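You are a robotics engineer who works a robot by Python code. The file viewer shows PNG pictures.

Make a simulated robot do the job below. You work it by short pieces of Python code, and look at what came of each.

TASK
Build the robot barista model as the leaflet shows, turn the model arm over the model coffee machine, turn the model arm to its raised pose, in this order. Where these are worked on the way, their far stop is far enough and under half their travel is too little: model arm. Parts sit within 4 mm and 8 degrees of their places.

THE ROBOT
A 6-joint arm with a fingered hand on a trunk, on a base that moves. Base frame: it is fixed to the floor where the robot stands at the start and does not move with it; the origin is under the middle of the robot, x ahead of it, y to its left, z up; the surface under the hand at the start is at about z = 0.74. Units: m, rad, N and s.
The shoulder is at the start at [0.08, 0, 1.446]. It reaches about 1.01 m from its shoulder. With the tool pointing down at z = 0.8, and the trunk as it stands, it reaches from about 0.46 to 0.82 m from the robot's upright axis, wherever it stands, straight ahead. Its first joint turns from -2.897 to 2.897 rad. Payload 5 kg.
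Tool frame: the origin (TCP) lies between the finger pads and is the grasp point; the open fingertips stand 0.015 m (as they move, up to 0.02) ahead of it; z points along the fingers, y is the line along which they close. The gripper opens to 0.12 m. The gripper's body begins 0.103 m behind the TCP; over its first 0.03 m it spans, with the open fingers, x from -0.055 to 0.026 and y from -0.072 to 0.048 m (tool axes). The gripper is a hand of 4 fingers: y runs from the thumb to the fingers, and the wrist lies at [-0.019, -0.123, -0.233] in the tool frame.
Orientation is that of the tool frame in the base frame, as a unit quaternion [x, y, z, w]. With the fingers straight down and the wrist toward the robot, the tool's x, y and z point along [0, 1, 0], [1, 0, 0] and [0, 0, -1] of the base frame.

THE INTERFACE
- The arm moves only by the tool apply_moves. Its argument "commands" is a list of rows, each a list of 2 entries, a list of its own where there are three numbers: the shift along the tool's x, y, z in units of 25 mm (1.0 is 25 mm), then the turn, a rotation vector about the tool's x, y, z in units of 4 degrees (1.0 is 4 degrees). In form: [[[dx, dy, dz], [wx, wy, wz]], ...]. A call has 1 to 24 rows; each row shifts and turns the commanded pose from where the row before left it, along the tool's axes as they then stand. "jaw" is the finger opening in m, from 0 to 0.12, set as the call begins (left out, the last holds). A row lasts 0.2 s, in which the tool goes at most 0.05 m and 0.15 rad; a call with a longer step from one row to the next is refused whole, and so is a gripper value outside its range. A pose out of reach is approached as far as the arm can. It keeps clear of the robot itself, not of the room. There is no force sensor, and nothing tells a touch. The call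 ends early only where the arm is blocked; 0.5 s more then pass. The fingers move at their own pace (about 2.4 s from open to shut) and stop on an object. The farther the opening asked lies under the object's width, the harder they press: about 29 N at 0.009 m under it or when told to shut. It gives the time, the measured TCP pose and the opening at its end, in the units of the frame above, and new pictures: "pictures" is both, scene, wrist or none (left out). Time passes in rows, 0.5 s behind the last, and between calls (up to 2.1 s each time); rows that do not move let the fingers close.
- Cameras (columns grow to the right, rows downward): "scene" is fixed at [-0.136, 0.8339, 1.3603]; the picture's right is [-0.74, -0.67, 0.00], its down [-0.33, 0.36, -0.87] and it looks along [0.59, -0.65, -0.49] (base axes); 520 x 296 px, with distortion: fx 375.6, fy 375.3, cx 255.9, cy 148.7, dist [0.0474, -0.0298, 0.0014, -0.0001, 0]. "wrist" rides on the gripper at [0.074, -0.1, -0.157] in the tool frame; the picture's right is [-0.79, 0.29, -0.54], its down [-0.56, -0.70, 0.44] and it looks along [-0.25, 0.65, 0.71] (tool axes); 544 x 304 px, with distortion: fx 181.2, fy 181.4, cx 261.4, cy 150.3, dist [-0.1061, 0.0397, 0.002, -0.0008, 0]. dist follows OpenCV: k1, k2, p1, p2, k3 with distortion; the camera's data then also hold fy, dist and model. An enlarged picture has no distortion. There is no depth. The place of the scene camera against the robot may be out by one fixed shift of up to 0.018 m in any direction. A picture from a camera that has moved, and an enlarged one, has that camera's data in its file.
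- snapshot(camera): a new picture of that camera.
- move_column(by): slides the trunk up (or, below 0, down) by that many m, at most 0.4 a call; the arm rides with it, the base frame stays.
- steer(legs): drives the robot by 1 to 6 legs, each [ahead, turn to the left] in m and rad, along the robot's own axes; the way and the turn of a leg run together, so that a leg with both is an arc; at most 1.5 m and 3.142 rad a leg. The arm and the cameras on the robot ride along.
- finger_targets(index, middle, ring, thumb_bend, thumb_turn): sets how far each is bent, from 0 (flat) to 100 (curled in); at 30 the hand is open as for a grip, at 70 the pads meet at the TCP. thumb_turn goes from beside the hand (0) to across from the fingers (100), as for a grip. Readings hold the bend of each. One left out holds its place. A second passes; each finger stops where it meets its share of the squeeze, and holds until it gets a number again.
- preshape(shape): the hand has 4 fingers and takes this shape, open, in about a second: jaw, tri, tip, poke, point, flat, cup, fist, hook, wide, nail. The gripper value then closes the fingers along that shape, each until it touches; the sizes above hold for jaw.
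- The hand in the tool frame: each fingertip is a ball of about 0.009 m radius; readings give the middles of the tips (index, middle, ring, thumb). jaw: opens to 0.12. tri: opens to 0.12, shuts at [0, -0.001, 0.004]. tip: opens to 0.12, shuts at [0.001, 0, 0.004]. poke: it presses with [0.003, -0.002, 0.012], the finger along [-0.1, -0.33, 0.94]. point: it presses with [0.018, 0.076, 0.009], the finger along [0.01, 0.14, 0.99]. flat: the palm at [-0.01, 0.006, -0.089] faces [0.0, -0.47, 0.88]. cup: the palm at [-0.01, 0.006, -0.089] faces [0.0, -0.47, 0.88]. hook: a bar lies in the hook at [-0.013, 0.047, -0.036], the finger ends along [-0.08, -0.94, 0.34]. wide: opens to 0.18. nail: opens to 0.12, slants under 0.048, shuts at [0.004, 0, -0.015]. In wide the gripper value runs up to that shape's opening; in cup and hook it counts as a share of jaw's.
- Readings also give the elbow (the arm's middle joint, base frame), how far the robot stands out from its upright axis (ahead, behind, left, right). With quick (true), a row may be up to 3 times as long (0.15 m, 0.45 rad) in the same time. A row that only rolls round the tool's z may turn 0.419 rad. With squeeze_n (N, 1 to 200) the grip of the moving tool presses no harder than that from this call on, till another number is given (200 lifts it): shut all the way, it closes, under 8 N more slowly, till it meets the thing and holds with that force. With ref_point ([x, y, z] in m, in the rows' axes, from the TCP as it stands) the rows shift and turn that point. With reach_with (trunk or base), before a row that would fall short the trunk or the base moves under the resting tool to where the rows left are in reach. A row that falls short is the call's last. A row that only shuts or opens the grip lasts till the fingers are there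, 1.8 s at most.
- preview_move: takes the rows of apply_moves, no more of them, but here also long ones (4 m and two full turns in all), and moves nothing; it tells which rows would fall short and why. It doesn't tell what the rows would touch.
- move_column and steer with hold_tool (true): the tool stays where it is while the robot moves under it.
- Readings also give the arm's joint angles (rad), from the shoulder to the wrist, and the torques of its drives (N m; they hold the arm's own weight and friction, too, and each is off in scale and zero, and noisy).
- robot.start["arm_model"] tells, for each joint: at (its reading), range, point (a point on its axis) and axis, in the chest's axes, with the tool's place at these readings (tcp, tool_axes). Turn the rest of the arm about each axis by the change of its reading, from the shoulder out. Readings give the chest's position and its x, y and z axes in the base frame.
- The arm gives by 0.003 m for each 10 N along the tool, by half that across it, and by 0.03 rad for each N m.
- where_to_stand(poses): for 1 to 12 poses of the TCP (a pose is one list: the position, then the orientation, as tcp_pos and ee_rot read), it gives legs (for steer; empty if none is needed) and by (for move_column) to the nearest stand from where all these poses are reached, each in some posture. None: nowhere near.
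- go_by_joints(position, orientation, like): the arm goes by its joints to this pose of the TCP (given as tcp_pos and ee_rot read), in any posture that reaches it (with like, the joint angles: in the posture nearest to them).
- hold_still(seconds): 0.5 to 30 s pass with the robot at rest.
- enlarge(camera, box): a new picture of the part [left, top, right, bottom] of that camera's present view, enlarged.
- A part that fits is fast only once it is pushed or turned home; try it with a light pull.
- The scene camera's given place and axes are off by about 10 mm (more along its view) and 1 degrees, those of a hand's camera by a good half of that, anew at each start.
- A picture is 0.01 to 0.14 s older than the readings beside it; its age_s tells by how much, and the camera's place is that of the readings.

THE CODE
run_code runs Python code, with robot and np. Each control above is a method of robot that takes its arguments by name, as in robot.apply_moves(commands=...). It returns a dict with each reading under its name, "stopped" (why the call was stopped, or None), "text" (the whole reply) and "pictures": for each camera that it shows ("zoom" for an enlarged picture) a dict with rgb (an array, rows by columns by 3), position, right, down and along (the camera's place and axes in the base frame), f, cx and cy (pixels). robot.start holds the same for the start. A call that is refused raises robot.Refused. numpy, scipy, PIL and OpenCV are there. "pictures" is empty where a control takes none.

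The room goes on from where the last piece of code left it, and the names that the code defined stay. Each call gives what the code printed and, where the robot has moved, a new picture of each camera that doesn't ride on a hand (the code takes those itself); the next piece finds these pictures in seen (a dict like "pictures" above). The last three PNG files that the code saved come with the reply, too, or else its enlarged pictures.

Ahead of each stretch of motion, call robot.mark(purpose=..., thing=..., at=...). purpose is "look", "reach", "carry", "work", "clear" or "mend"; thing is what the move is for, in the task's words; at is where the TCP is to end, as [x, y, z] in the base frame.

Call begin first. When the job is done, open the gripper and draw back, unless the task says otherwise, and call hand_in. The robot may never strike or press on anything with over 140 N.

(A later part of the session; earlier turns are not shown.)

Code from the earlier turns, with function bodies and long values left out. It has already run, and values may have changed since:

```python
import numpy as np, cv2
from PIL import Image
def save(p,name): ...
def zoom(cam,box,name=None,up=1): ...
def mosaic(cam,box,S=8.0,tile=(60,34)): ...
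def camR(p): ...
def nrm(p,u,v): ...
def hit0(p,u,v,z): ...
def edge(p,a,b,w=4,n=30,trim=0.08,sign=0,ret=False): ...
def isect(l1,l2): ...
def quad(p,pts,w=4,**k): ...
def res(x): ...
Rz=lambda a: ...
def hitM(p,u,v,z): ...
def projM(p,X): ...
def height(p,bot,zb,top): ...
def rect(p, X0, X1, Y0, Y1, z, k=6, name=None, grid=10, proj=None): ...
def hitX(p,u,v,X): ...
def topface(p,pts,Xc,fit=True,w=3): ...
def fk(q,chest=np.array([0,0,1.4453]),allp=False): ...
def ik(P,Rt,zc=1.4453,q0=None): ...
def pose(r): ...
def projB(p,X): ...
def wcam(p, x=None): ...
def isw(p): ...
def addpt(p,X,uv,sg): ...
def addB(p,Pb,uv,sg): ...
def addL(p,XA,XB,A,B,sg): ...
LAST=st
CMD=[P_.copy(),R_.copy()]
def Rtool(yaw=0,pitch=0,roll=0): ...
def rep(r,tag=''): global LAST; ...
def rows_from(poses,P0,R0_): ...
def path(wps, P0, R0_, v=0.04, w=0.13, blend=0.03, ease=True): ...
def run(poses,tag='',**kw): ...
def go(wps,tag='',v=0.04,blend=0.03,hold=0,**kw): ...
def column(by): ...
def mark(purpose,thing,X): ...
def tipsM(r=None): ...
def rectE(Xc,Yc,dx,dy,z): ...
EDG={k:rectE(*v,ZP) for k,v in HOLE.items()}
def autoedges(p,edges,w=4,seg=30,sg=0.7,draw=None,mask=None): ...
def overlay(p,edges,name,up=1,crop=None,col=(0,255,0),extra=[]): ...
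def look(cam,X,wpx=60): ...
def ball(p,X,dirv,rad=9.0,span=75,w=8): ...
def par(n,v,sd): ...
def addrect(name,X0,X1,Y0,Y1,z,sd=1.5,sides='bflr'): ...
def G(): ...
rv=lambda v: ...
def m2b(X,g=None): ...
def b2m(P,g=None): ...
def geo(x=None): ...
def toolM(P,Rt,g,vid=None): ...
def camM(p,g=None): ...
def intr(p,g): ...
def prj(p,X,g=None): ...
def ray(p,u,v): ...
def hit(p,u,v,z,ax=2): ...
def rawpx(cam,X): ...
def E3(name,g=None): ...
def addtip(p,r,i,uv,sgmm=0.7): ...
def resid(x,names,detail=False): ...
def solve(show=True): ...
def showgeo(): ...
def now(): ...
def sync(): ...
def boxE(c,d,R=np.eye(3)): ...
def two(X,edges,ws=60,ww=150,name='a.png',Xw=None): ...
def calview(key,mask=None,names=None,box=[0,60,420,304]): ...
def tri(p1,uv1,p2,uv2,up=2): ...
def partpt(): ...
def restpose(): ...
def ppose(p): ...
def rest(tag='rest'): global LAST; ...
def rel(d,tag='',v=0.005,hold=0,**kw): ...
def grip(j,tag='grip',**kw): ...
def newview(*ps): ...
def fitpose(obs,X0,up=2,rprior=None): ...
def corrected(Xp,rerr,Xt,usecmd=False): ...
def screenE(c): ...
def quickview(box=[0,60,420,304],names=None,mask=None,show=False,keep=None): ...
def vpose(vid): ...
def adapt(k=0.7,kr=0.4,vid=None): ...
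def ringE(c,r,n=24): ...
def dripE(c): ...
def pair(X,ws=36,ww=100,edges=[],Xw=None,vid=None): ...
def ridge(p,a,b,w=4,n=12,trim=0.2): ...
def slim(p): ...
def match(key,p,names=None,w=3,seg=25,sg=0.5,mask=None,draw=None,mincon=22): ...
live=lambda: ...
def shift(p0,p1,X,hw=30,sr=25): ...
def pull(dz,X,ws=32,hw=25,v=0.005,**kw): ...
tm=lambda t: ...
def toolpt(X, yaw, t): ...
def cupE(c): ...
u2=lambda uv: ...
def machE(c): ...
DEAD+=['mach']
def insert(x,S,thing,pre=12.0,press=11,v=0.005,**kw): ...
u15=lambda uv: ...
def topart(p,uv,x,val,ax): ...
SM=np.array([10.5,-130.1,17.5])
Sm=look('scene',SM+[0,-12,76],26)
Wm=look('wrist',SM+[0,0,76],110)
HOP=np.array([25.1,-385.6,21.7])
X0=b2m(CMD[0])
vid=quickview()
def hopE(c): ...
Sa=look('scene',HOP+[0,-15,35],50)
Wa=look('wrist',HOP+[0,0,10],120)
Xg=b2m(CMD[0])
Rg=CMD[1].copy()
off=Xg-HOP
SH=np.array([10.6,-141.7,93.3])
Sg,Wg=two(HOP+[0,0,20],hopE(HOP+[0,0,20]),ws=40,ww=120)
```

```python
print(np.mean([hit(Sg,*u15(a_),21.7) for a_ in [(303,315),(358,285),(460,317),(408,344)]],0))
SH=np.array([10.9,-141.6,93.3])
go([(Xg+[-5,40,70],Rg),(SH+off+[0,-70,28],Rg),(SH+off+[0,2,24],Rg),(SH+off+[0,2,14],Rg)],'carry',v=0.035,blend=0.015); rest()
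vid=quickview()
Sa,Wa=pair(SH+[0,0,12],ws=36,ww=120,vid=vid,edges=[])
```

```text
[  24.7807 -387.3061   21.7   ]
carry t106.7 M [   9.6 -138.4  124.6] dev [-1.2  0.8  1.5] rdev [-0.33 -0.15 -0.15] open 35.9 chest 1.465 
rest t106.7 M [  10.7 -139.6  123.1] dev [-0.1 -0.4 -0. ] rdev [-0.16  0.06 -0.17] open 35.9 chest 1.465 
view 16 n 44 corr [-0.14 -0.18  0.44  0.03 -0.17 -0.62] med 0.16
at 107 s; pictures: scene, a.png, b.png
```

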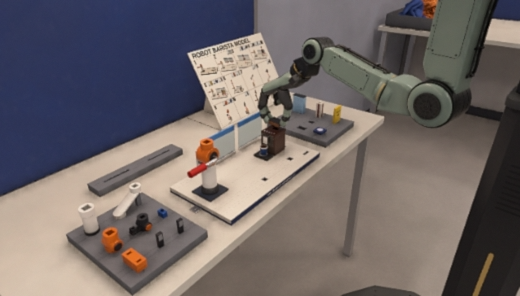

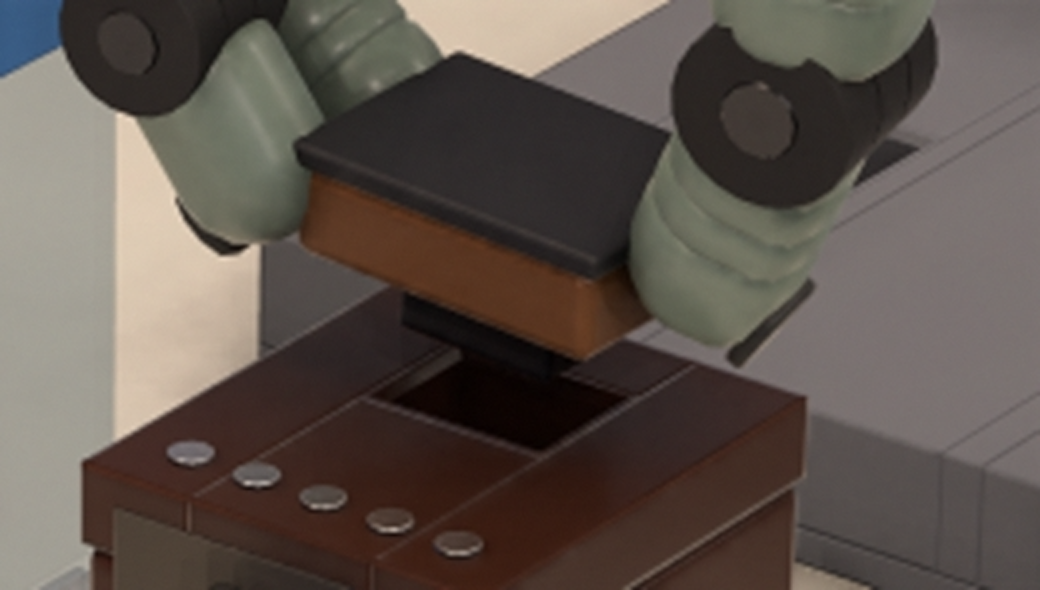

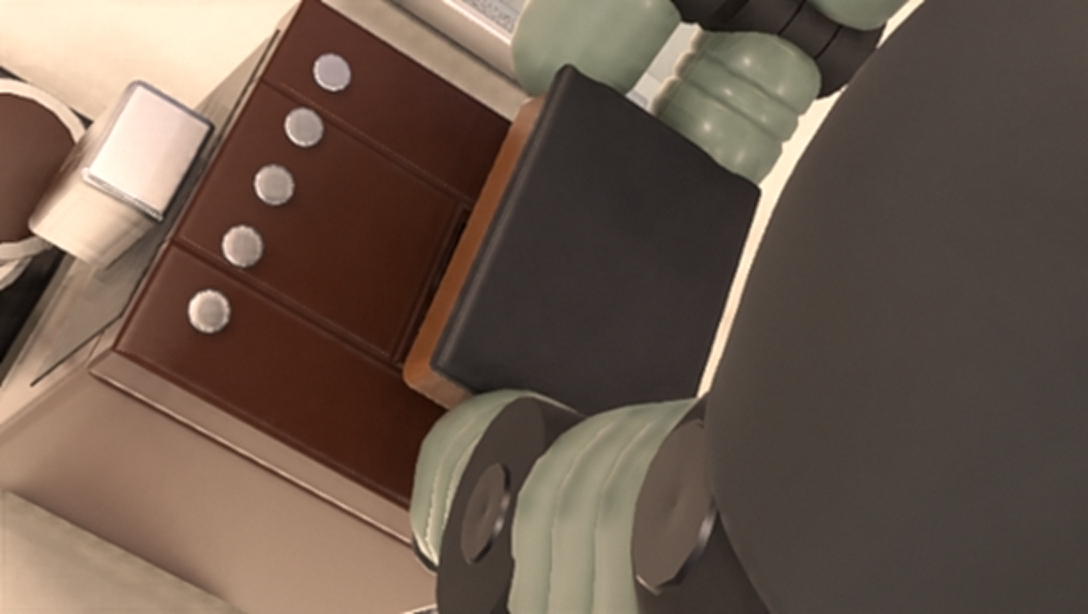

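```python
x=fitpose([(Sa,(296,141),(20.6,15.6,13.3)),(Sa,(458,52),(20.6,-15.6,13.3)),(Sa,(592,266),(-20.6,15.6,13.3)),(Wa,(568,64),(20.6,15.6,13.3)),(Wa,(761,190),(20.6,-15.6,13.3)),(Wa,(438,366),(-20.6,15.6,13.3)),(Sa,(302,246),(18.6,13.6,0.4)),(Sa,(580,359),(-18.6,13.6,0.4)),(Wa,(403,378),(-18.6,13.6,0.4))],SH+[0,0,14])
print(topart(Sa,(403,325),x,10,0),topart(Sa,(553,376),x,-10,0)); print(tri(Sa,(363,398),Wa,(466,203)),tri(Sa,(538,454),Wa,(390,362)))
Image.new('RGB',(8,8)).save('a.png')
```

```text
pose [  10.32 -141.36  109.3     1.05   -4.34    0.25] res [-0.6  0.   0.1  0.1  0.4 -0.   0.1 -0.4 -0.1  0.1 -0.3  0.1  0.5 -0.   0.   0.1  0.4 -0.3]
[10.      5.9402 -9.0076] [-10.       5.3881  -7.9694]
(array([  23.3, -131.4,   92.9]), 0.2) (array([  -1.7, -130. ,   94.2]), 0.3)
at 107 s; pictures: a.png
```

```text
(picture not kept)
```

```python
print([hit(Sg,*u15(a_),21.7).round(1) for a_ in [(303,315),(358,285),(460,317),(408,344)]])
print([hit(Sa,*u2(a_),93.3).round(1) for a_ in [(363,398),(538,456),(655,392),(627,398),(385,401),(460,345)]])
Sb=look('scene',SH+[0,0,5],20); im=overlay(Sb,[],None,up=2); Image.fromarray((255*(im/255.)**0.55).astype(np.uint8)).save('a.png')
```

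```text
[array([  36.8, -377.9,   21.7]), array([  35.7, -396.3,   21.7]), array([  12.5, -395.8,   21.7]), array([  14.1, -379.2,   21.7])]
[array([  23. , -130.8,   93.3]), array([  -0.7, -131. ,   93.3]), array([  -1.6, -152. ,   93.3]), array([  -0. , -148.8,   93.3]), array([  20.6, -131.7,   93.3]), array([  22.5, -148.2,   93.3])]
at 107 s; pictures: a.png
```

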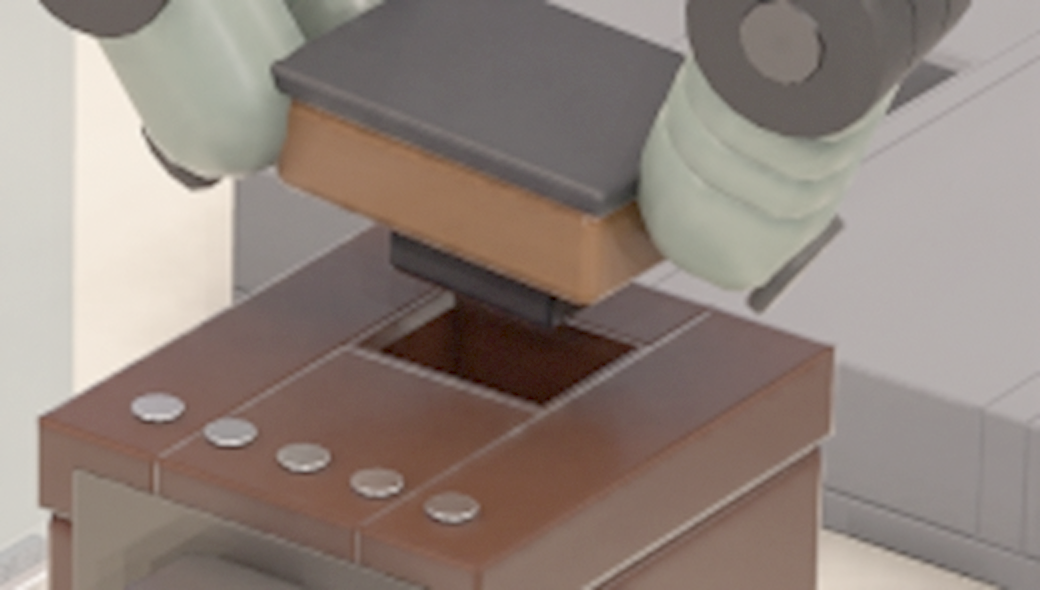

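```python
SH=np.array([10.9,-141.3,93.3])
insert(x,SH,'bean hopper',pre=12,press=9)
Sg,Wg=two(SH+[0,0,6],hopE(SH),ws=36,ww=120)
```

```text
press t108.6 M [  13.5 -137.1  109.1] dev [ 1.1  1.7 11.1] rdev [ 0.65 -1.41  0.01] open 35.1 chest 1.466 
  tq [1.9, 2.87, 0.11, -0.22, -1.31, -0.57, -0.19] [[11.2, 24.0, 4.2], [-12.4, 23.0, 4.0], [1.8, -31.2, 2.6]]
rest t108.6 M [  13.6 -137.4  109.5] dev [ 1.1  1.5 11.5] rdev [ 0.6  -1.23  0.13] open 35.1 chest 1.466 
  expected seat TCP z 107.0
at 109 s; pictures: scene, a.png
```

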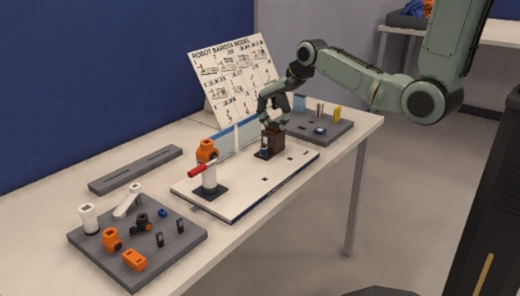

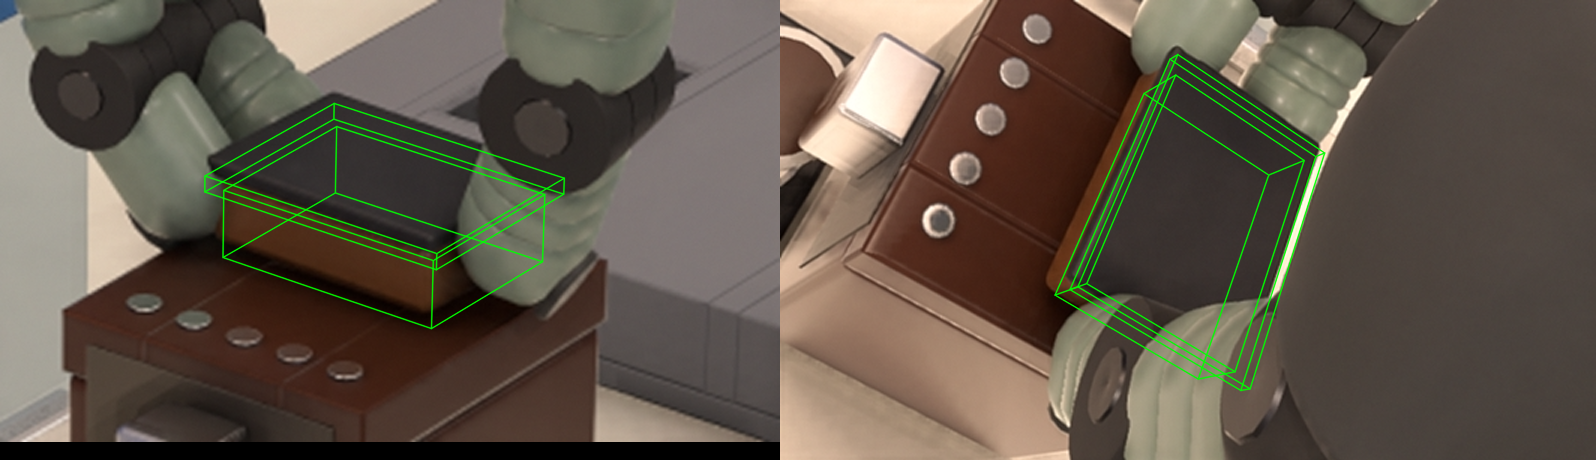

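```python
mark('work','bean hopper',SH+[0,0,28])
X0=b2m(CMD[0])
go([(X0+[0,0,12.5],CMD[1])],'ease',v=0.007)
grip(0.052,'open',squeeze_n=200)
p0=look('scene',SH+[0,0,8],36)
go([(SH+[0,0.5,35],Rtool())],'up',v=0.012)
grip(0.010,'narrow')
p1=look('scene',SH+[0,0,8],36); Image.fromarray(np.hstack([overlay(p0,hopE(SH),None),overlay(p1,hopE(SH),None)])).save('a.png')
```

```text
ease t109.6 M [  12.6 -138.9  111.1] dev [ 0.2 -0.   0.6] rdev [ 0.36 -0.26  0.01] open 35.1 chest 1.466 
open t111.3 M [  11.2 -138.8  110.3] dev [-1.2  0.1 -0.2] rdev [0.21 0.07 0.1 ] open 52.7 chest 1.466 
   tips [[11.4, 34.9, 4.9], [-10.4, 35.7, 4.8], [1.0, -36.9, 4.1]] [52.0, 52.0, 95.0, 52.0, 100.0]
up t112.4 M [   9.2 -139.7  128.7] dev [-1.7  1.1  0.4] rdev [ 0.24 -0.09 -0.31] open 52.5 chest 1.466 
narrow t113.9 M [   8.9 -139.6  128.5] dev [-2.   1.2  0.2] rdev [ 0.16 -0.   -0.31] open 9.5 chest 1.466 
   tips [[10.7, 14.2, 4.4], [-11.1, 13.6, 5.2], [-0.2, -15.6, 2.9]] [66.0, 66.0, 95.0, 67.0, 100.0]
at 114 s; pictures: scene, a.png
```

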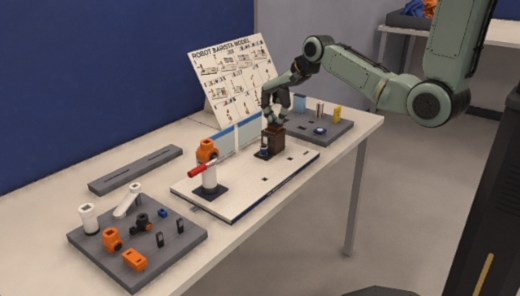

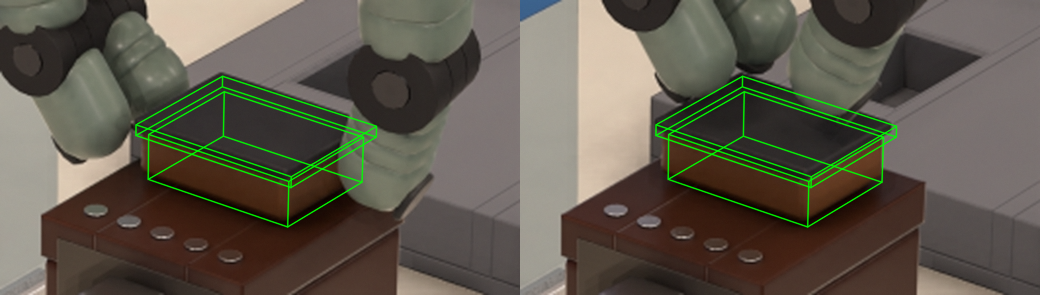

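```python
adapt(0.6,0.3)
go([(SH+[0,0,17],Rtool())],'press',v=0.005,hold=1); print(LAST['joint torques'],LAST['fingertips']); rest()
p2=look('scene',SH+[0,0,8],36); print(shift(p1,p2,SH+[-12,14,5],hw=22))
Image.fromarray(np.hstack([p1['rgb'],overlay(p2,hopE(SH),None)]).astype(np.uint8)).save('a.png')
```

```text
press t115.6 M [  11.4 -141.4  122.7] dev [ 0.5 -0.1 12.4] rdev [ 0.48 -0.18 -0.31] open 11.1 chest 1.466 
[-0.23, 1.15, 0.25, -1.05, -1.09, -0.2, -0.22] [[0.0109, 0.0133, 0.005], [-0.0119, 0.0137, 0.0034], [-0.0331, -0.0079, -0.0647], [-0.0002, -0.0157, 0.0027]]
rest t115.6 M [  12.1 -141.8  122.3] dev [ 1.2 -0.5 12. ] rdev [ 0.54 -0.02 -0.25] open 11.1 chest 1.466 
rise -1.01 mm (px -0.2 4.2, ncc 0.98)
at 116 s; pictures: scene, a.png
```

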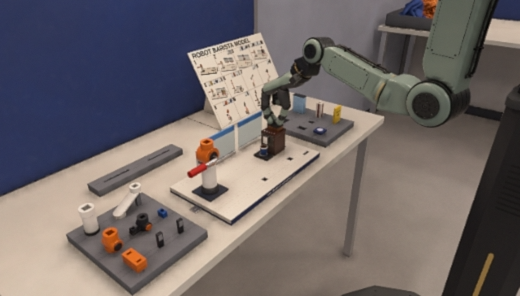

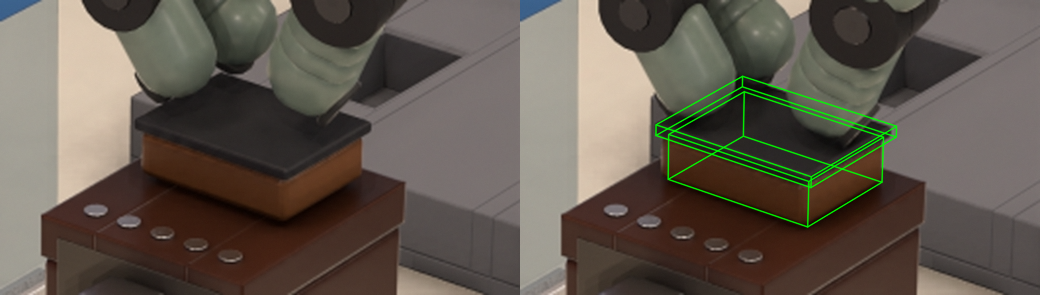

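```python
TANK=np.array([110.3,-434.8,21.7]); Xg=np.array([110.3,-435.5,86.0])
mark('clear','bean hopper',(11,-170,160))
go([(SH+[0,0,45],Rtool()),((15,-175,160),Rtool())],'up',v=0.03,blend=0.01)
mark('reach','water tank',Xg)
rep(robot.preshape(shape='tip'),'shape'); print(LAST['fingertips'],LAST['bend'])
go([(Xg+[0,0,55],Rtool()),(Xg+[0,0,30],Rtool())],'reach',v=0.04,blend=0.015,jaw=0.062); rest(); print(LAST['fingertips'],LAST['bend'])
vid=quickview(); print(vpose(vid)[0],b2m(CMD[0]))
def tankE(c): c=np.array(c,float); return boxE(c+[0,0,69.3],(50.4,20.4,3))+boxE(c+[0,0,34],(46,17,68))
Sa=look('scene',TANK+[0,0,70],70); Wa=look('wrist',TANK+[0,0,50],150); Wa['vid']=vid
Image.fromarray(np.hstack([overlay(Sa,tankE(TANK),None,up=1.5),overlay(Wa,tankE(TANK),None,up=1.5)[:442]])).save('a.png')
```

```text
up t116.9 M [  14.9 -174.4  160.2] dev [-0.1  0.6  0.2] rdev [ 0.07 -0.25  0.34] open 10.4 chest 1.465 
shape t117.8 M [  15.4 -174.8  160.1] dev [0.4 0.2 0.1] rdev [ 0.07 -0.25  0.26] open 110.0 chest 1.465 
[[0.0013, 0.0671, 0.0044], [-0.0121, -0.0063, -0.0527], [-0.0331, -0.0079, -0.0647], [0.0001, -0.0688, 0.0025]] [31.0, 92.0, 95.0, 29.0, 99.0]
reach t120.2 M [ 112.8 -436.2  116. ] dev [ 2.5 -0.7  0. ] rdev [ 0.08 -0.08  0.26] open 60.2 chest 1.465 
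rest t120.2 M [ 112.9 -437.3  116.6] dev [ 2.6 -1.8  0.6] rdev [ 0.12 -0.05  0.28] open 60.2 chest 1.465 
[[0.0001, 0.0403, 0.0053], [-0.0108, -0.0032, -0.0556], [-0.0331, -0.0079, -0.0647], [0.0003, -0.0413, 0.0028]] [49.0, 93.0, 95.0, 51.0, 100.0]
view 17 n 15 corr [-0.    0.52 -0.49 -1.64 -0.15  0.34] med 0.16
[ 112.848  -436.8211  116.1411] [ 110.3 -435.5  116. ]
at 120 s; pictures: scene, a.png
```

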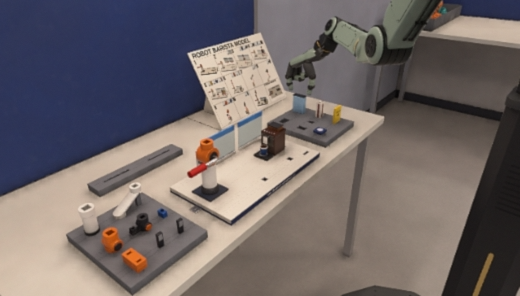

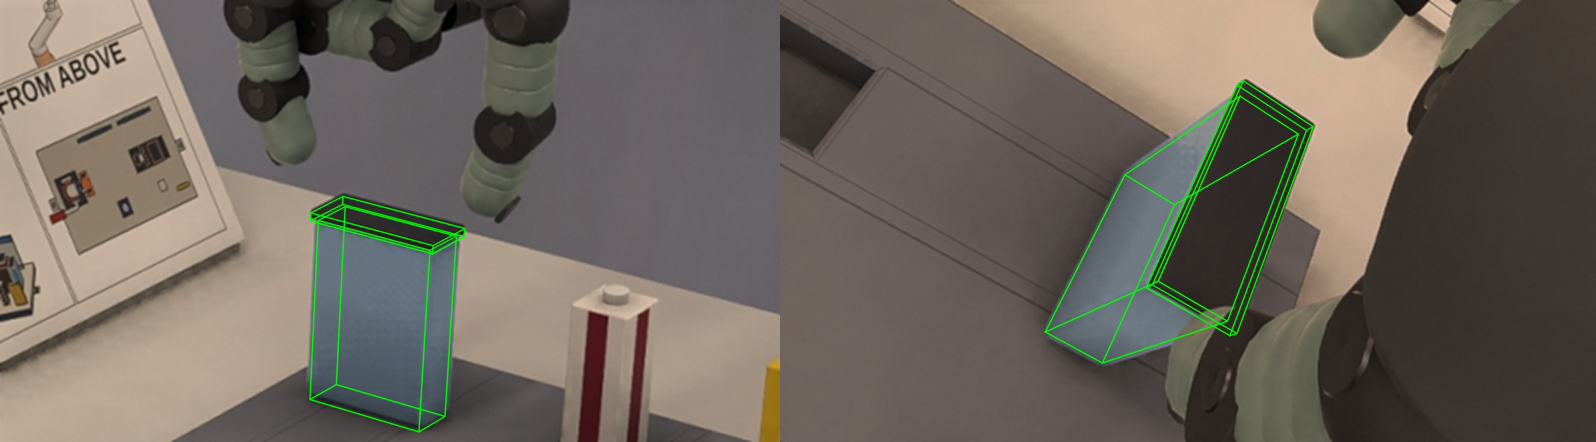

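```python
adapt(0.85,0.5,vid); Xg=np.array([110.2,-435.2,86.0])
go([(Xg,Rtool())],'down',v=0.015)
grip(0.0,'close',squeeze_n=20); rest()
Xg=b2m(CMD[0]); Rg=CMD[1].copy(); off=Xg-TANK; ST=np.array([10.6,-172.1,17.5])
mark('carry','water tank',ST+off)
ps=path([(m2b(Xg+[0,0,16]),Rg)],*CMD,v=0.008,ease=False)+path([(m2b(X),Rg) for X in (Xg+[0,10,26],Xg+[-10,70,28],ST+off+[0,-110,32],ST+off+[0,-7,24],ST+off+[0,-7,16])],m2b(Xg+[0,0,16]),Rg,v=0.032,blend=0.015)
run(ps,'carry'); rest(); print(LAST['fingertips'])
DEAD+=['tank']
vid=quickview()
Sa,Wa=pair(ST+[0,-7,50],ws=60,ww=150,vid=vid,edges=[])
Sh=look('scene',TANK,24); overlay(Sh,rectE(110.3,-434.8,36.6,14.6,21.7),'c.png');
```

```text
down t121.4 M [ 109.2 -435.2   87.3] dev [-1.  -0.   1.3] rdev [ 0.08 -0.08 -0.15] open 60.2 chest 1.465 
close t122.9 M [ 109.3 -435.1   87.4] dev [-0.9  0.1  1.4] rdev [ 0.16 -0.17 -0.15] open 42.8 chest 1.465 
   tips [[0.0, 31.0, 5.2], [-11.1, -5.3, -62.0], [-0.2, -31.9, 2.8]] [55.0, 97.0, 98.0, 55.0, 100.0]
rest t122.9 M [ 110.  -435.3   85. ] dev [-0.2 -0.1 -1. ] rdev [ 0.09 -0.02 -0.25] open 42.8 chest 1.465 
carry t126.0 M [   8.8 -178.2   97.6] dev [-1.7  1.3 -0.2] rdev [-0.   -0.16 -0.31] open 43.1 chest 1.465 
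rest t126.0 M [   8.8 -179.    98.8] dev [-1.7  0.5  1. ] rdev [ 0.08  0.02 -0.09] open 43.1 chest 1.465 
[[-0.0001, 0.0297, 0.0051], [-0.0111, -0.0034, -0.0698], [-0.0341, -0.0053, -0.0771], [-0.0002, -0.0319, 0.0028]]
view 18 n 39 corr [ 0.01 -0.36 -0.8  -1.3  -0.37 -1.77] med 0.15
at 126 s; pictures: scene, a.png, b.png, c.png
```

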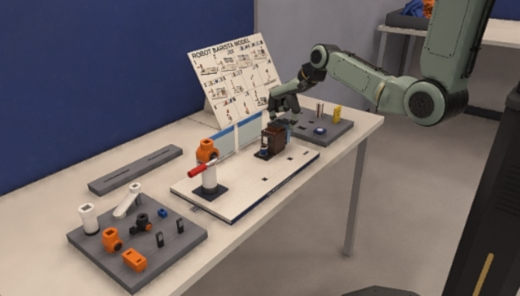

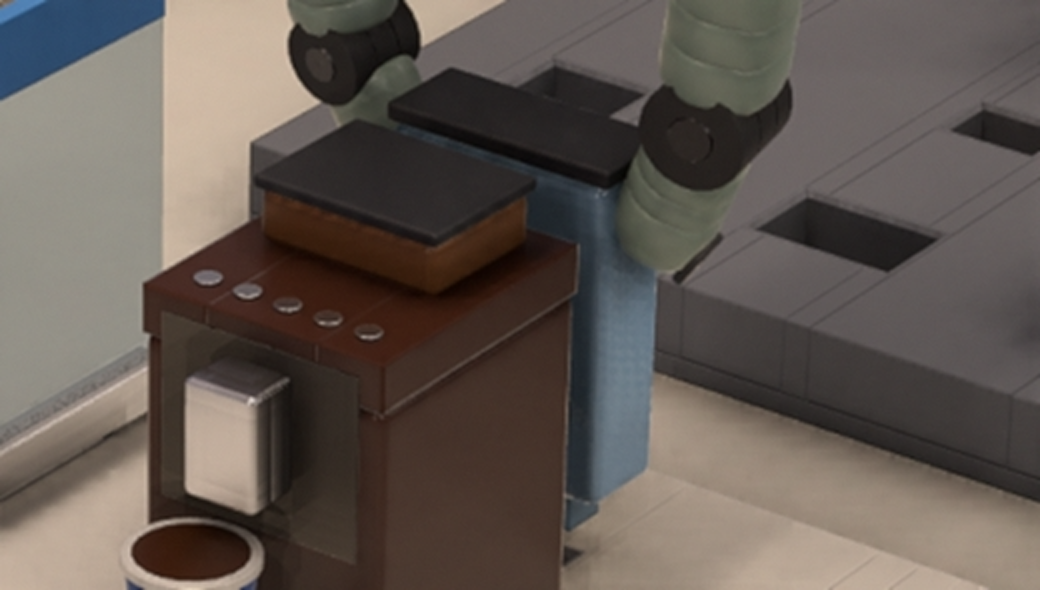

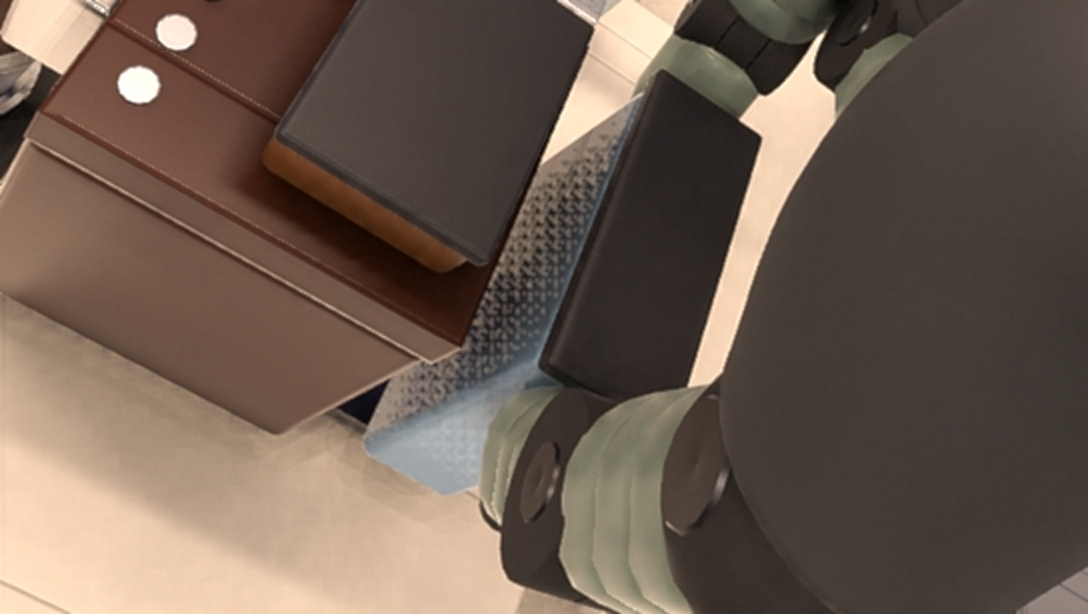

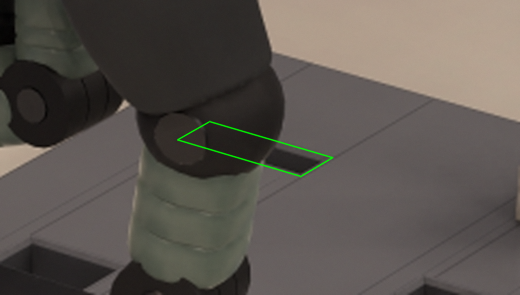

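```python
x=fitpose([(Sa,(389,104),(25,10,70.6)),(Sa,(451,68),(25,-10,70.6)),(Sa,(608,173),(-25,10,70.6)),(Wa,(662,69),(25,10,70.6)),(Wa,(761,138),(25,-10,70.6)),(Wa,(548,363),(-25,10,70.6)),(Sa,(596,502),(-23.3,8.3,0.5)),(Sa,(647,470),(-23.3,-8.3,0.5)),(Wa,(364,447),(-23.3,8.3,0.5)),(Wa,(445,493),(-23.3,-8.3,0.5))],ST+[0,0,16])
print(topart(Sa,(597,513),x,-16,0),topart(Sa,(568,531),x,-16,0))
print('machine right-front bottom',hit(Wa,*u2((280,435)),17.5),'cap',hit(Wa,*u2((462,344)),93.3))
Image.new('RGB',(8,8)).save('a.png')
```

```text
pose [   7.77 -178.82   34.78   -0.23    0.43   -0.31] res [ 0.1 -0.1  0.2  0.1  0.  -0.  -0.2  0.2 -0.2 -0.   0.1 -0.3 -0.1 -0.  -0.3 -0.1  0.   0.2  0.  -0. ]
[-16.      -3.0707  -9.1829] [-16.       6.6025  -8.952 ]
machine right-front bottom [ -14.8646 -160.2273   17.5   ] cap [ -15.4303 -160.5612   93.3   ]
at 126 s; pictures: a.png
```

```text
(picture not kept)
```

```python
ST=np.array([10.6,-172.3,17.5])
insert(x,ST,'water tank',pre=12,press=9)
Sg,Wg=two(ST+[0,0,40],tankE(ST),ws=60,ww=150)
```

```text
press t128.2 M [  11.6 -171.9   82.9] dev [-1.3  1.3 11.4] rdev [ 0.16  0.01 -0.05] open 44.9 chest 1.465 
  tq [-0.9, 6.78, 0.22, 1.36, -0.41, 0.59, 0.07] [[0.1, 29.2, 4.0], [-11.1, -3.4, -69.8], [0.4, -32.7, 2.8]]
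rest t128.2 M [  11.9 -174.    81.3] dev [-1.  -0.8  9.7] rdev [0.1  0.03 0.06] open 44.9 chest 1.465 
  expected seat TCP z 80.5
at 128 s; pictures: scene, a.png
```

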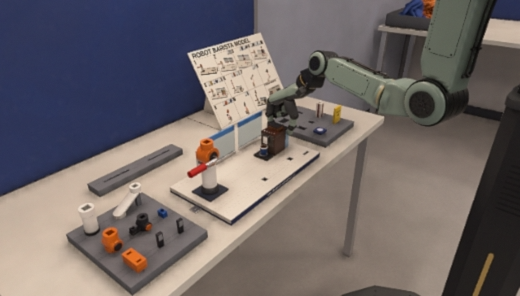

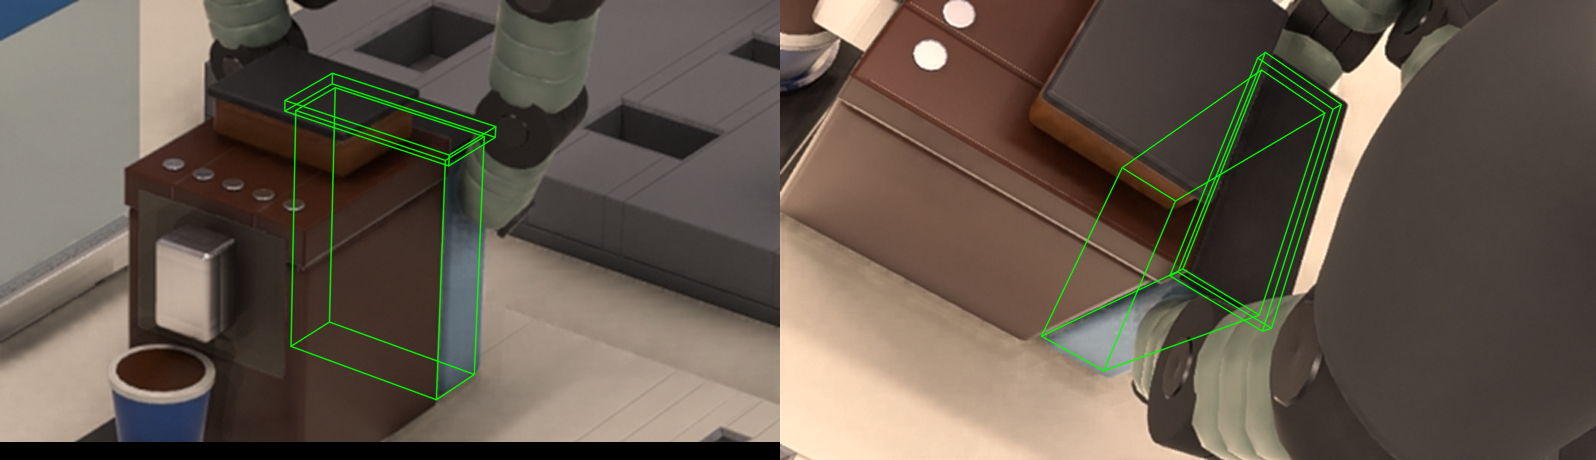

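```python
pull(12.0,ST+[-24,-4,4],ws=36,hw=22,v=0.006);
```

```text
pull t129.1 M [  11.5 -172.5   81.3] dev [-1.3  0.7 -2.2] rdev [0.08 0.26 0.11] open 44.2 chest 1.465 
   tq [-0.93, 13.44, 0.41, 9.0, 1.1, 1.4, 0.05] tips [[0.1, 29.2, 4.0], [-11.1, -3.4, -69.8], [0.4, -32.7, 2.8]]
rest t129.1 M [  11.9 -172.1   81.9] dev [-1.   1.1 -1.6] rdev [ 0.09  0.34 -0.01] open 44.2 chest 1.465 
rise -0.01 mm (px 0.0 0.0, ncc 1.00)
at 129 s; pictures: scene, a.png
```

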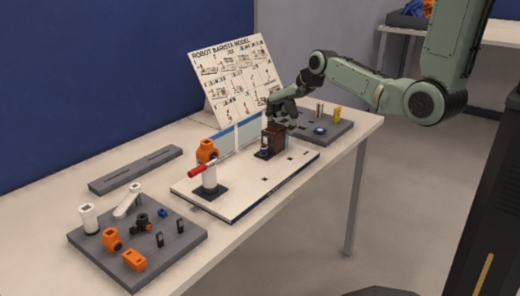

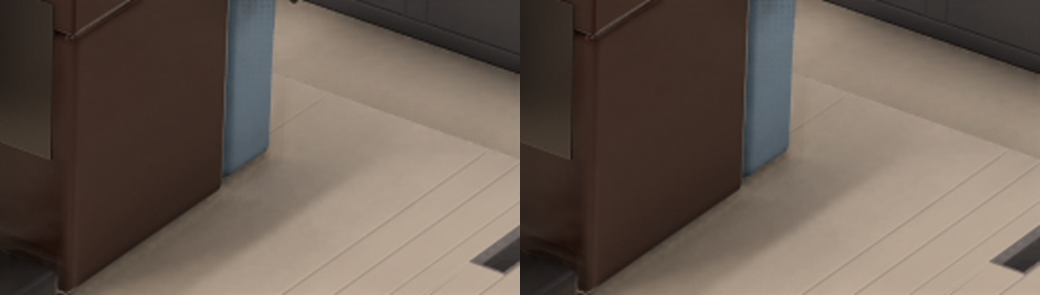

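```python
CART=np.array([25.1,-445.2,21.7]); Xg=np.array([25.1,-444.9,73.0])
mark('clear','water tank',b2m(CMD[0])+[0,-10,35])
grip(0.058,'open',squeeze_n=200); adapt(0.6,0.3); X0=b2m(CMD[0])
mark('reach','carton',Xg)
go([(X0+[0,-3,32],Rtool()),(X0+[0,-40,45],Rtool(-10)),(Xg+[0,0,55],Rtool(-90)),(Xg+[0,0,30],Rtool(-90))],'reach',v=0.035,blend=0.012); rest()
vid=quickview(); print(vpose(vid)[0],b2m(CMD[0]))
def cartE(c): c=np.array(c,float); return boxE(c+[0,0,28.8],(20.6,20.6,57.6))
Sa=look('scene',CART+[0,0,55],60); Wa=look('wrist',CART+[0,0,45],130); Wa['vid']=vid
Image.fromarray(np.hstack([overlay(Sa,cartE(CART),None,up=1.5),overlay(Wa,cartE(CART),None,up=1.5)[:442]])).save('a.png')
```

```text
open t130.6 M [  11.9 -171.7   81.9] dev [-1.   1.5 -1.6] rdev [ 0.08  0.1  -0.14] open 58.1 chest 1.465 
   tips [[0.4, 38.0, 4.9], [-10.5, -3.7, -57.0], [0.2, -39.5, 3.3]] [50.0, 94.0, 96.0, 50.0, 100.0]
reach t134.1 M [  22.3 -445.9  103. ] dev [-2.8 -1.   0. ] rdev [ 0.    0.11 -0.18] open 58.1 chest 1.465 
rest t134.1 M [  25.2 -444.7  103.8] dev [0.1 0.2 0.8] rdev [ 0.03  0.02 -0.17] open 58.1 chest 1.465 
view 19 n 13 corr [-1.25  0.14 -0.4  -0.    0.3   0.28] med 0.06
[  23.9017 -444.6046  103.3805] [  25.1 -444.9  103. ]
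at 134 s; pictures: scene, a.png
```

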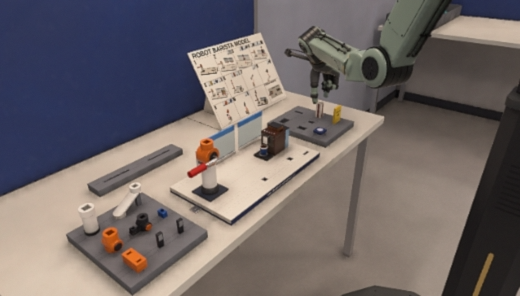

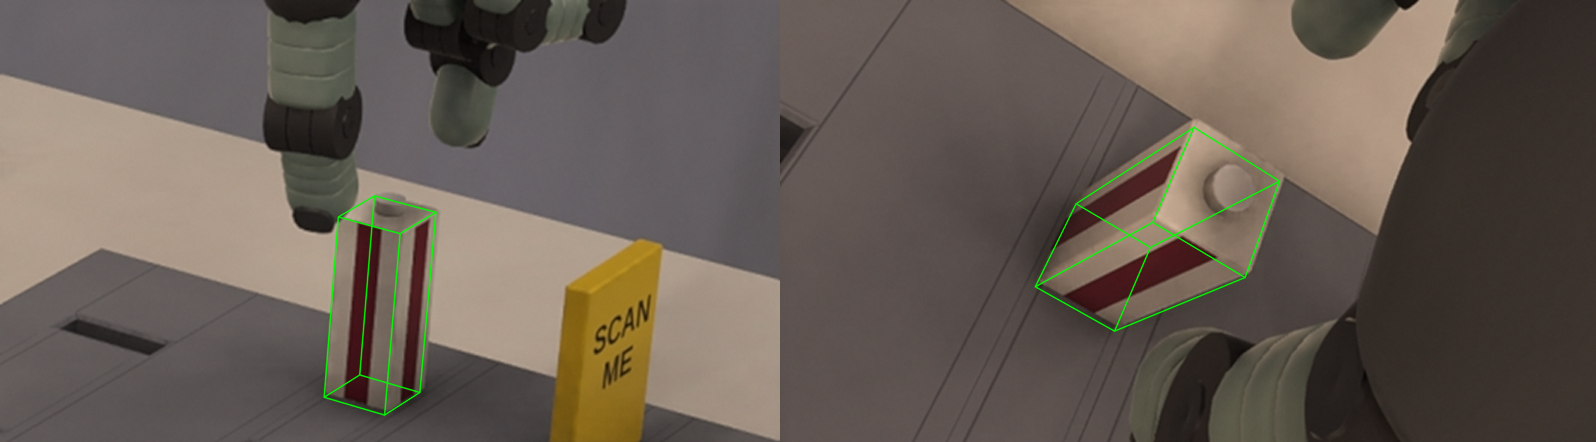

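```python
adapt(0.85,0.5,vid); CART=np.array([25.1,-445.7,21.7]); Xg=np.array([25.1,-445.4,73.0])
go([(Xg,Rtool(-90))],'down',v=0.012,jaw=0.034)
grip(0.0,'close',squeeze_n=20); rest()
Xg=b2m(CMD[0]); Rg=CMD[1].copy(); off=Xg-CART; SC=np.array([-61.3,-120.2,17.5])
mark('carry','carton',SC+off)
ps=path([(m2b(Xg+[0,0,16]),Rg)],*CMD,v=0.008,ease=False)+path([(m2b(X),Rg) for X in (Xg+[0,10,32],Xg+[-20,55,36],SC+off+[0,-160,40],SC+off+[0,0,26],SC+off+[0,0,15])],m2b(Xg+[0,0,16]),Rg,v=0.035,blend=0.015)
run(ps,'carry'); rest(); print(LAST['fingertips'])
DEAD+=['carton']
vid=quickview(show=False)
Sa,Wa=pair(SC+[0,0,38],ws=56,ww=130,vid=vid,edges=EDG['carton'])
```

```text
down t135.3 M [  24.  -446.1   73.4] dev [-1.1 -0.7  0.4] rdev [-0.11  0.12 -0.07] open 34.5 chest 1.465 
close t136.8 M [  24.  -446.3   73.4] dev [-1.1 -0.9  0.4] rdev [-0.11  0.12 -0.18] open 19.1 chest 1.465 
   tips [[1.7, 14.6, 4.0], [-10.8, -5.5, -61.2], [-0.1, -20.0, 3.0]] [66.0, 96.0, 98.0, 63.0, 100.0]
rest t136.8 M [  23.9 -444.7   73.5] dev [-1.2  0.7  0.5] rdev [-0.    0.11 -0.07] open 19.1 chest 1.465 
carry t140.1 M [ -61.5 -119.6   83.7] dev [-0.2  0.3 -0.1] rdev [-0.23  0.12 -0.07] open 18.9 chest 1.465 
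rest t140.1 M [ -60.4 -120.4   83.9] dev [ 0.9 -0.5  0.1] rdev [ 0.07  0.13 -0.05] open 18.9 chest 1.465 
[[0.0017, 0.0146, 0.004], [-0.0113, -0.0029, -0.0688], [-0.033, -0.0049, -0.0779], [-0.001, -0.0187, 0.0028]]
view 20 n 35 corr [-0.3  -0.58  0.46 -3.51  0.58 -0.78] med 0.49
at 140 s; pictures: scene, a.png, b.png
```

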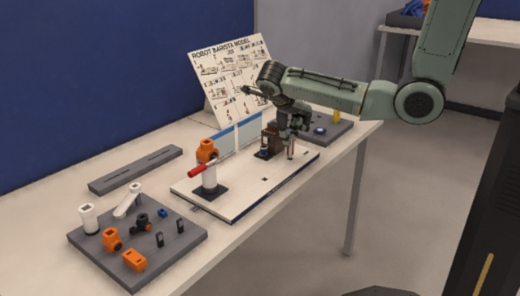

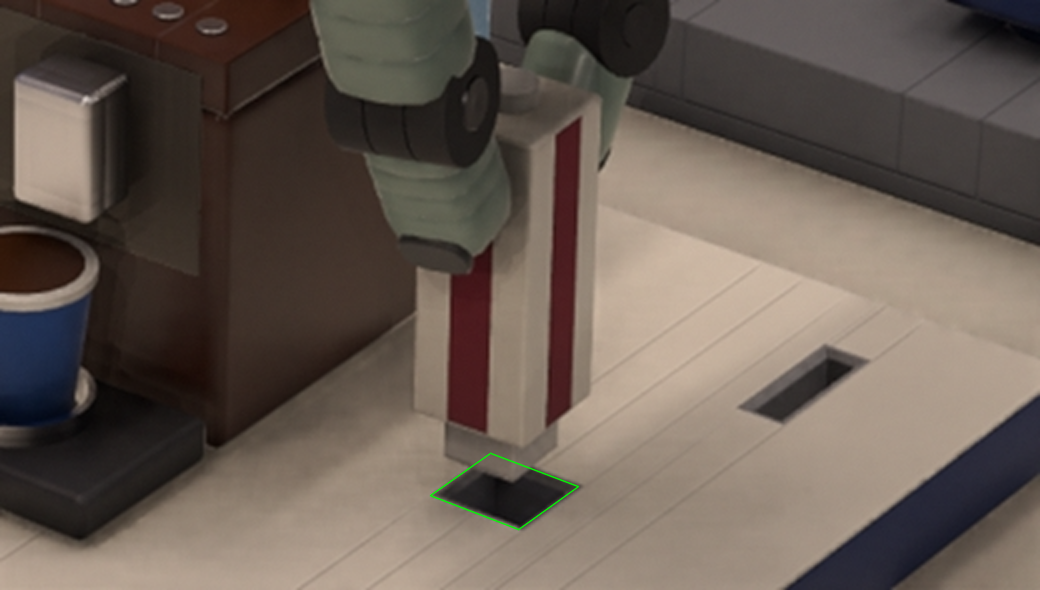

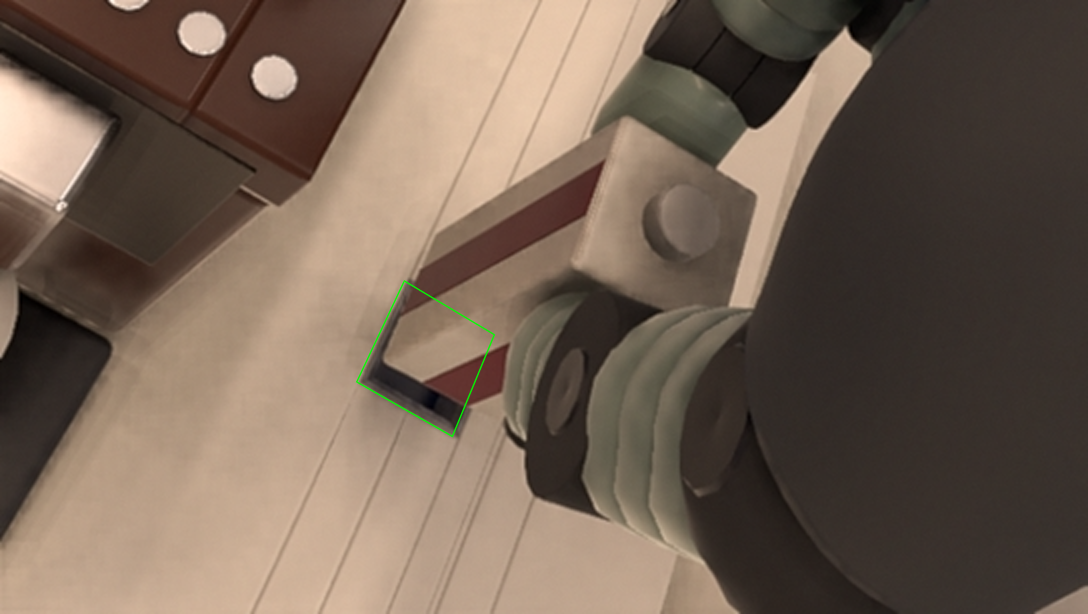

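```python
h=10.7
x=fitpose([(Sa,(534,146),(-h,h,57.6)),(Sa,(601,97),(-h,-h,57.6)),(Wa,(624,117),(h,-h,57.6)),(Wa,(756,196),(-h,-h,57.6)),(Wa,(575,268),(h,h,57.6)),(Sa,(414,408),(h,h,0)),(Sa,(524,447),(-h,h,0)),(Sa,(591,394),(-h,-h,0)),(Wa,(381,358),(h,h,0)),(Wa,(436,232),(h,-h,0))],SC+[0,0,15])
print(topart(Sa,(445,456),x,7,0),topart(Sa,(512,482),x,-7,0),topart(Sa,(556,449),x,-7,0))
if np.abs(x[:2]-SC[:2]).max()<5 and np.abs(x[3:]).max()<6:
    SC=np.array([-61.2,-120.2,17.5]); insert(x,SC,'carton',pre=12,press=9)
    Sg,Wg=two(SC+[0,0,30],cartE(SC),ws=50,ww=130)
```

```text
pose [ -59.57 -120.74   34.1    -1.69   -0.18    2.53] res [-0.1  0.1  0.1 -0.5  0.3 -0.1  0.3  0.1 -0.2 -0.1  0.2  0.4 -0.   0.2 -0.1 -0.2 -0.1  0.2 -0.2 -0.2]
[ 7.      6.7651 -9.7541] [-7.      7.9774 -9.3584] [ -7.      -6.1697 -10.0993]
press t141.9 M [ -61.8 -122.5   66.6] dev [ 0.9 -1.7  8.4] rdev [-0.1  -0.34 -0.18] open 19.7 chest 1.466 
  tq [-1.15, 5.87, 0.52, 1.49, 1.27, 0.67, 0.01] [[1.7, 14.6, 4.0], [-11.3, -2.9, -68.8], [0.2, -18.4, 1.4]]
rest t141.9 M [ -62.  -122.1   67.2] dev [ 0.8 -1.4  9. ] rdev [-0.15 -0.3  -0.05] open 19.7 chest 1.466 
  expected seat TCP z 67.2
at 142 s; pictures: scene, a.png
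```

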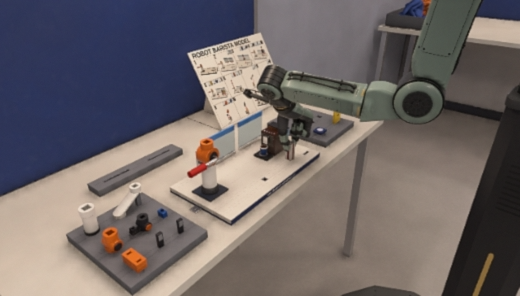

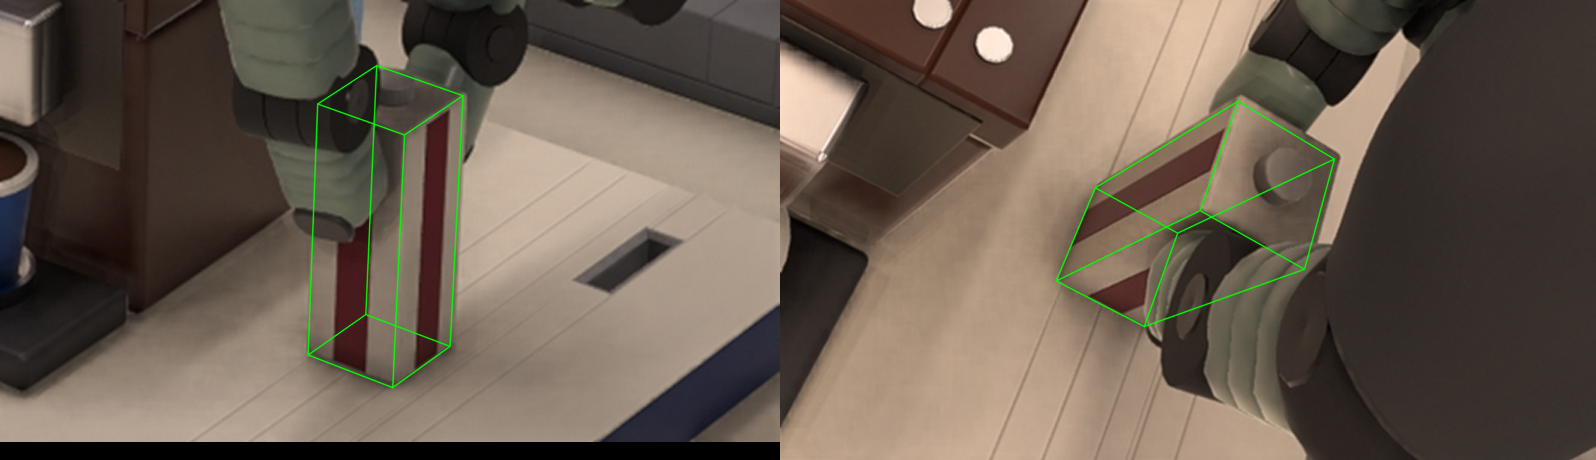

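```python
def pull(dz,X,ws=32,hw=25,v=0.005,save=True,**kw):
    p0=look('scene',X,ws); rel((0,0,dz),'pull',v=v,hold=1,**kw); p1=look('scene',X,ws); s_=shift(p0,p1,X,hw); print(s_)
    if save: Image.fromarray(np.hstack([p0['rgb'],p1['rgb']]).astype(np.uint8)).save('a.png')
    return abs(float(s_.split()[1]))<0.4
ok=pull(11.0,SC+[-10,10,3],ws=36,hw=22,v=0.006)
SIGN=np.array([-50.0,-441.6,21.7]); Xg=np.array([-50.5,-441.6,76.0])
def signE(c): c=np.array(c,float); return boxE(c+[0,0,31],(7,44,62))
if ok:
    mark('clear','carton',b2m(CMD[0])+[0,0,40])
    grip(0.032,'open',squeeze_n=200); adapt(0.6,0.3); X0=b2m(CMD[0])
    mark('reach','sign',Xg)
    go([(X0+[0,0,38],CMD[1]),(X0+[-5,-60,62],Rtool(-70)),(Xg+[0,0,55],Rtool(0)),(Xg+[0,0,30],Rtool(0))],'reach',v=0.04,blend=0.012,jaw=0.026); rest()
    vid=quickview(); print(vpose(vid)[0],b2m(CMD[0]))
    Sa=look('scene',SIGN+[0,0,50],56); Wa=look('wrist',SIGN+[0,0,40],130); Wa['vid']=vid
    Image.fromarray(np.hstack([overlay(Sa,signE(SIGN),None,up=1.5),overlay(Wa,signE(SIGN),None,up=1.5)[:442]])).save('b.png')
```

```text
pull t142.8 M [ -62.3 -122.    67.5] dev [ 0.5 -1.3 -1.7] rdev [ 0.04  0.11 -0.06] open 19.0 chest 1.466 
   tq [-1.16, 13.21, 0.62, 6.63, -1.23, 0.11, 0.01] tips [[1.7, 14.6, 4.0], [-11.3, -2.9, -68.8], [-0.1, -19.6, 2.2]]
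rest t142.8 M [ -61.6 -120.6   68. ] dev [ 1.1  0.1 -1.2] rdev [-0.1   0.08  0.01] open 19.0 chest 1.466 
rise -0.00 mm (px -0.1 -0.0, ncc 1.00)
open t144.3 M [ -62.5 -121.6   68.6] dev [ 0.3 -0.9 -0.6] rdev [ 0.15  0.11 -0.06] open 35.2 chest 1.466 
   tips [[1.0, 24.6, 4.8], [-11.8, -5.0, -57.3], [0.3, -26.8, 3.3]] [59.0, 94.0, 95.0, 58.0, 100.0]
reach t148.0 M [ -50.  -441.2  105.2] dev [ 0.5  0.4 -0.8] rdev [-0.16  0.    0.01] open 27.2 chest 1.466 
rest t148.0 M [ -51.  -441.4  105.9] dev [-0.5  0.2 -0.1] rdev [-0.26  0.05  0.11] open 27.2 chest 1.466 
view 21 n 41 corr [ 0.35 -0.14  0.25 -0.91 -1.13 -0.72] med 0.17
[ -50.644  -441.5739  106.1023] [ -50.5 -441.6  106. ]
at 148 s; pictures: scene, a.png, b.png
```

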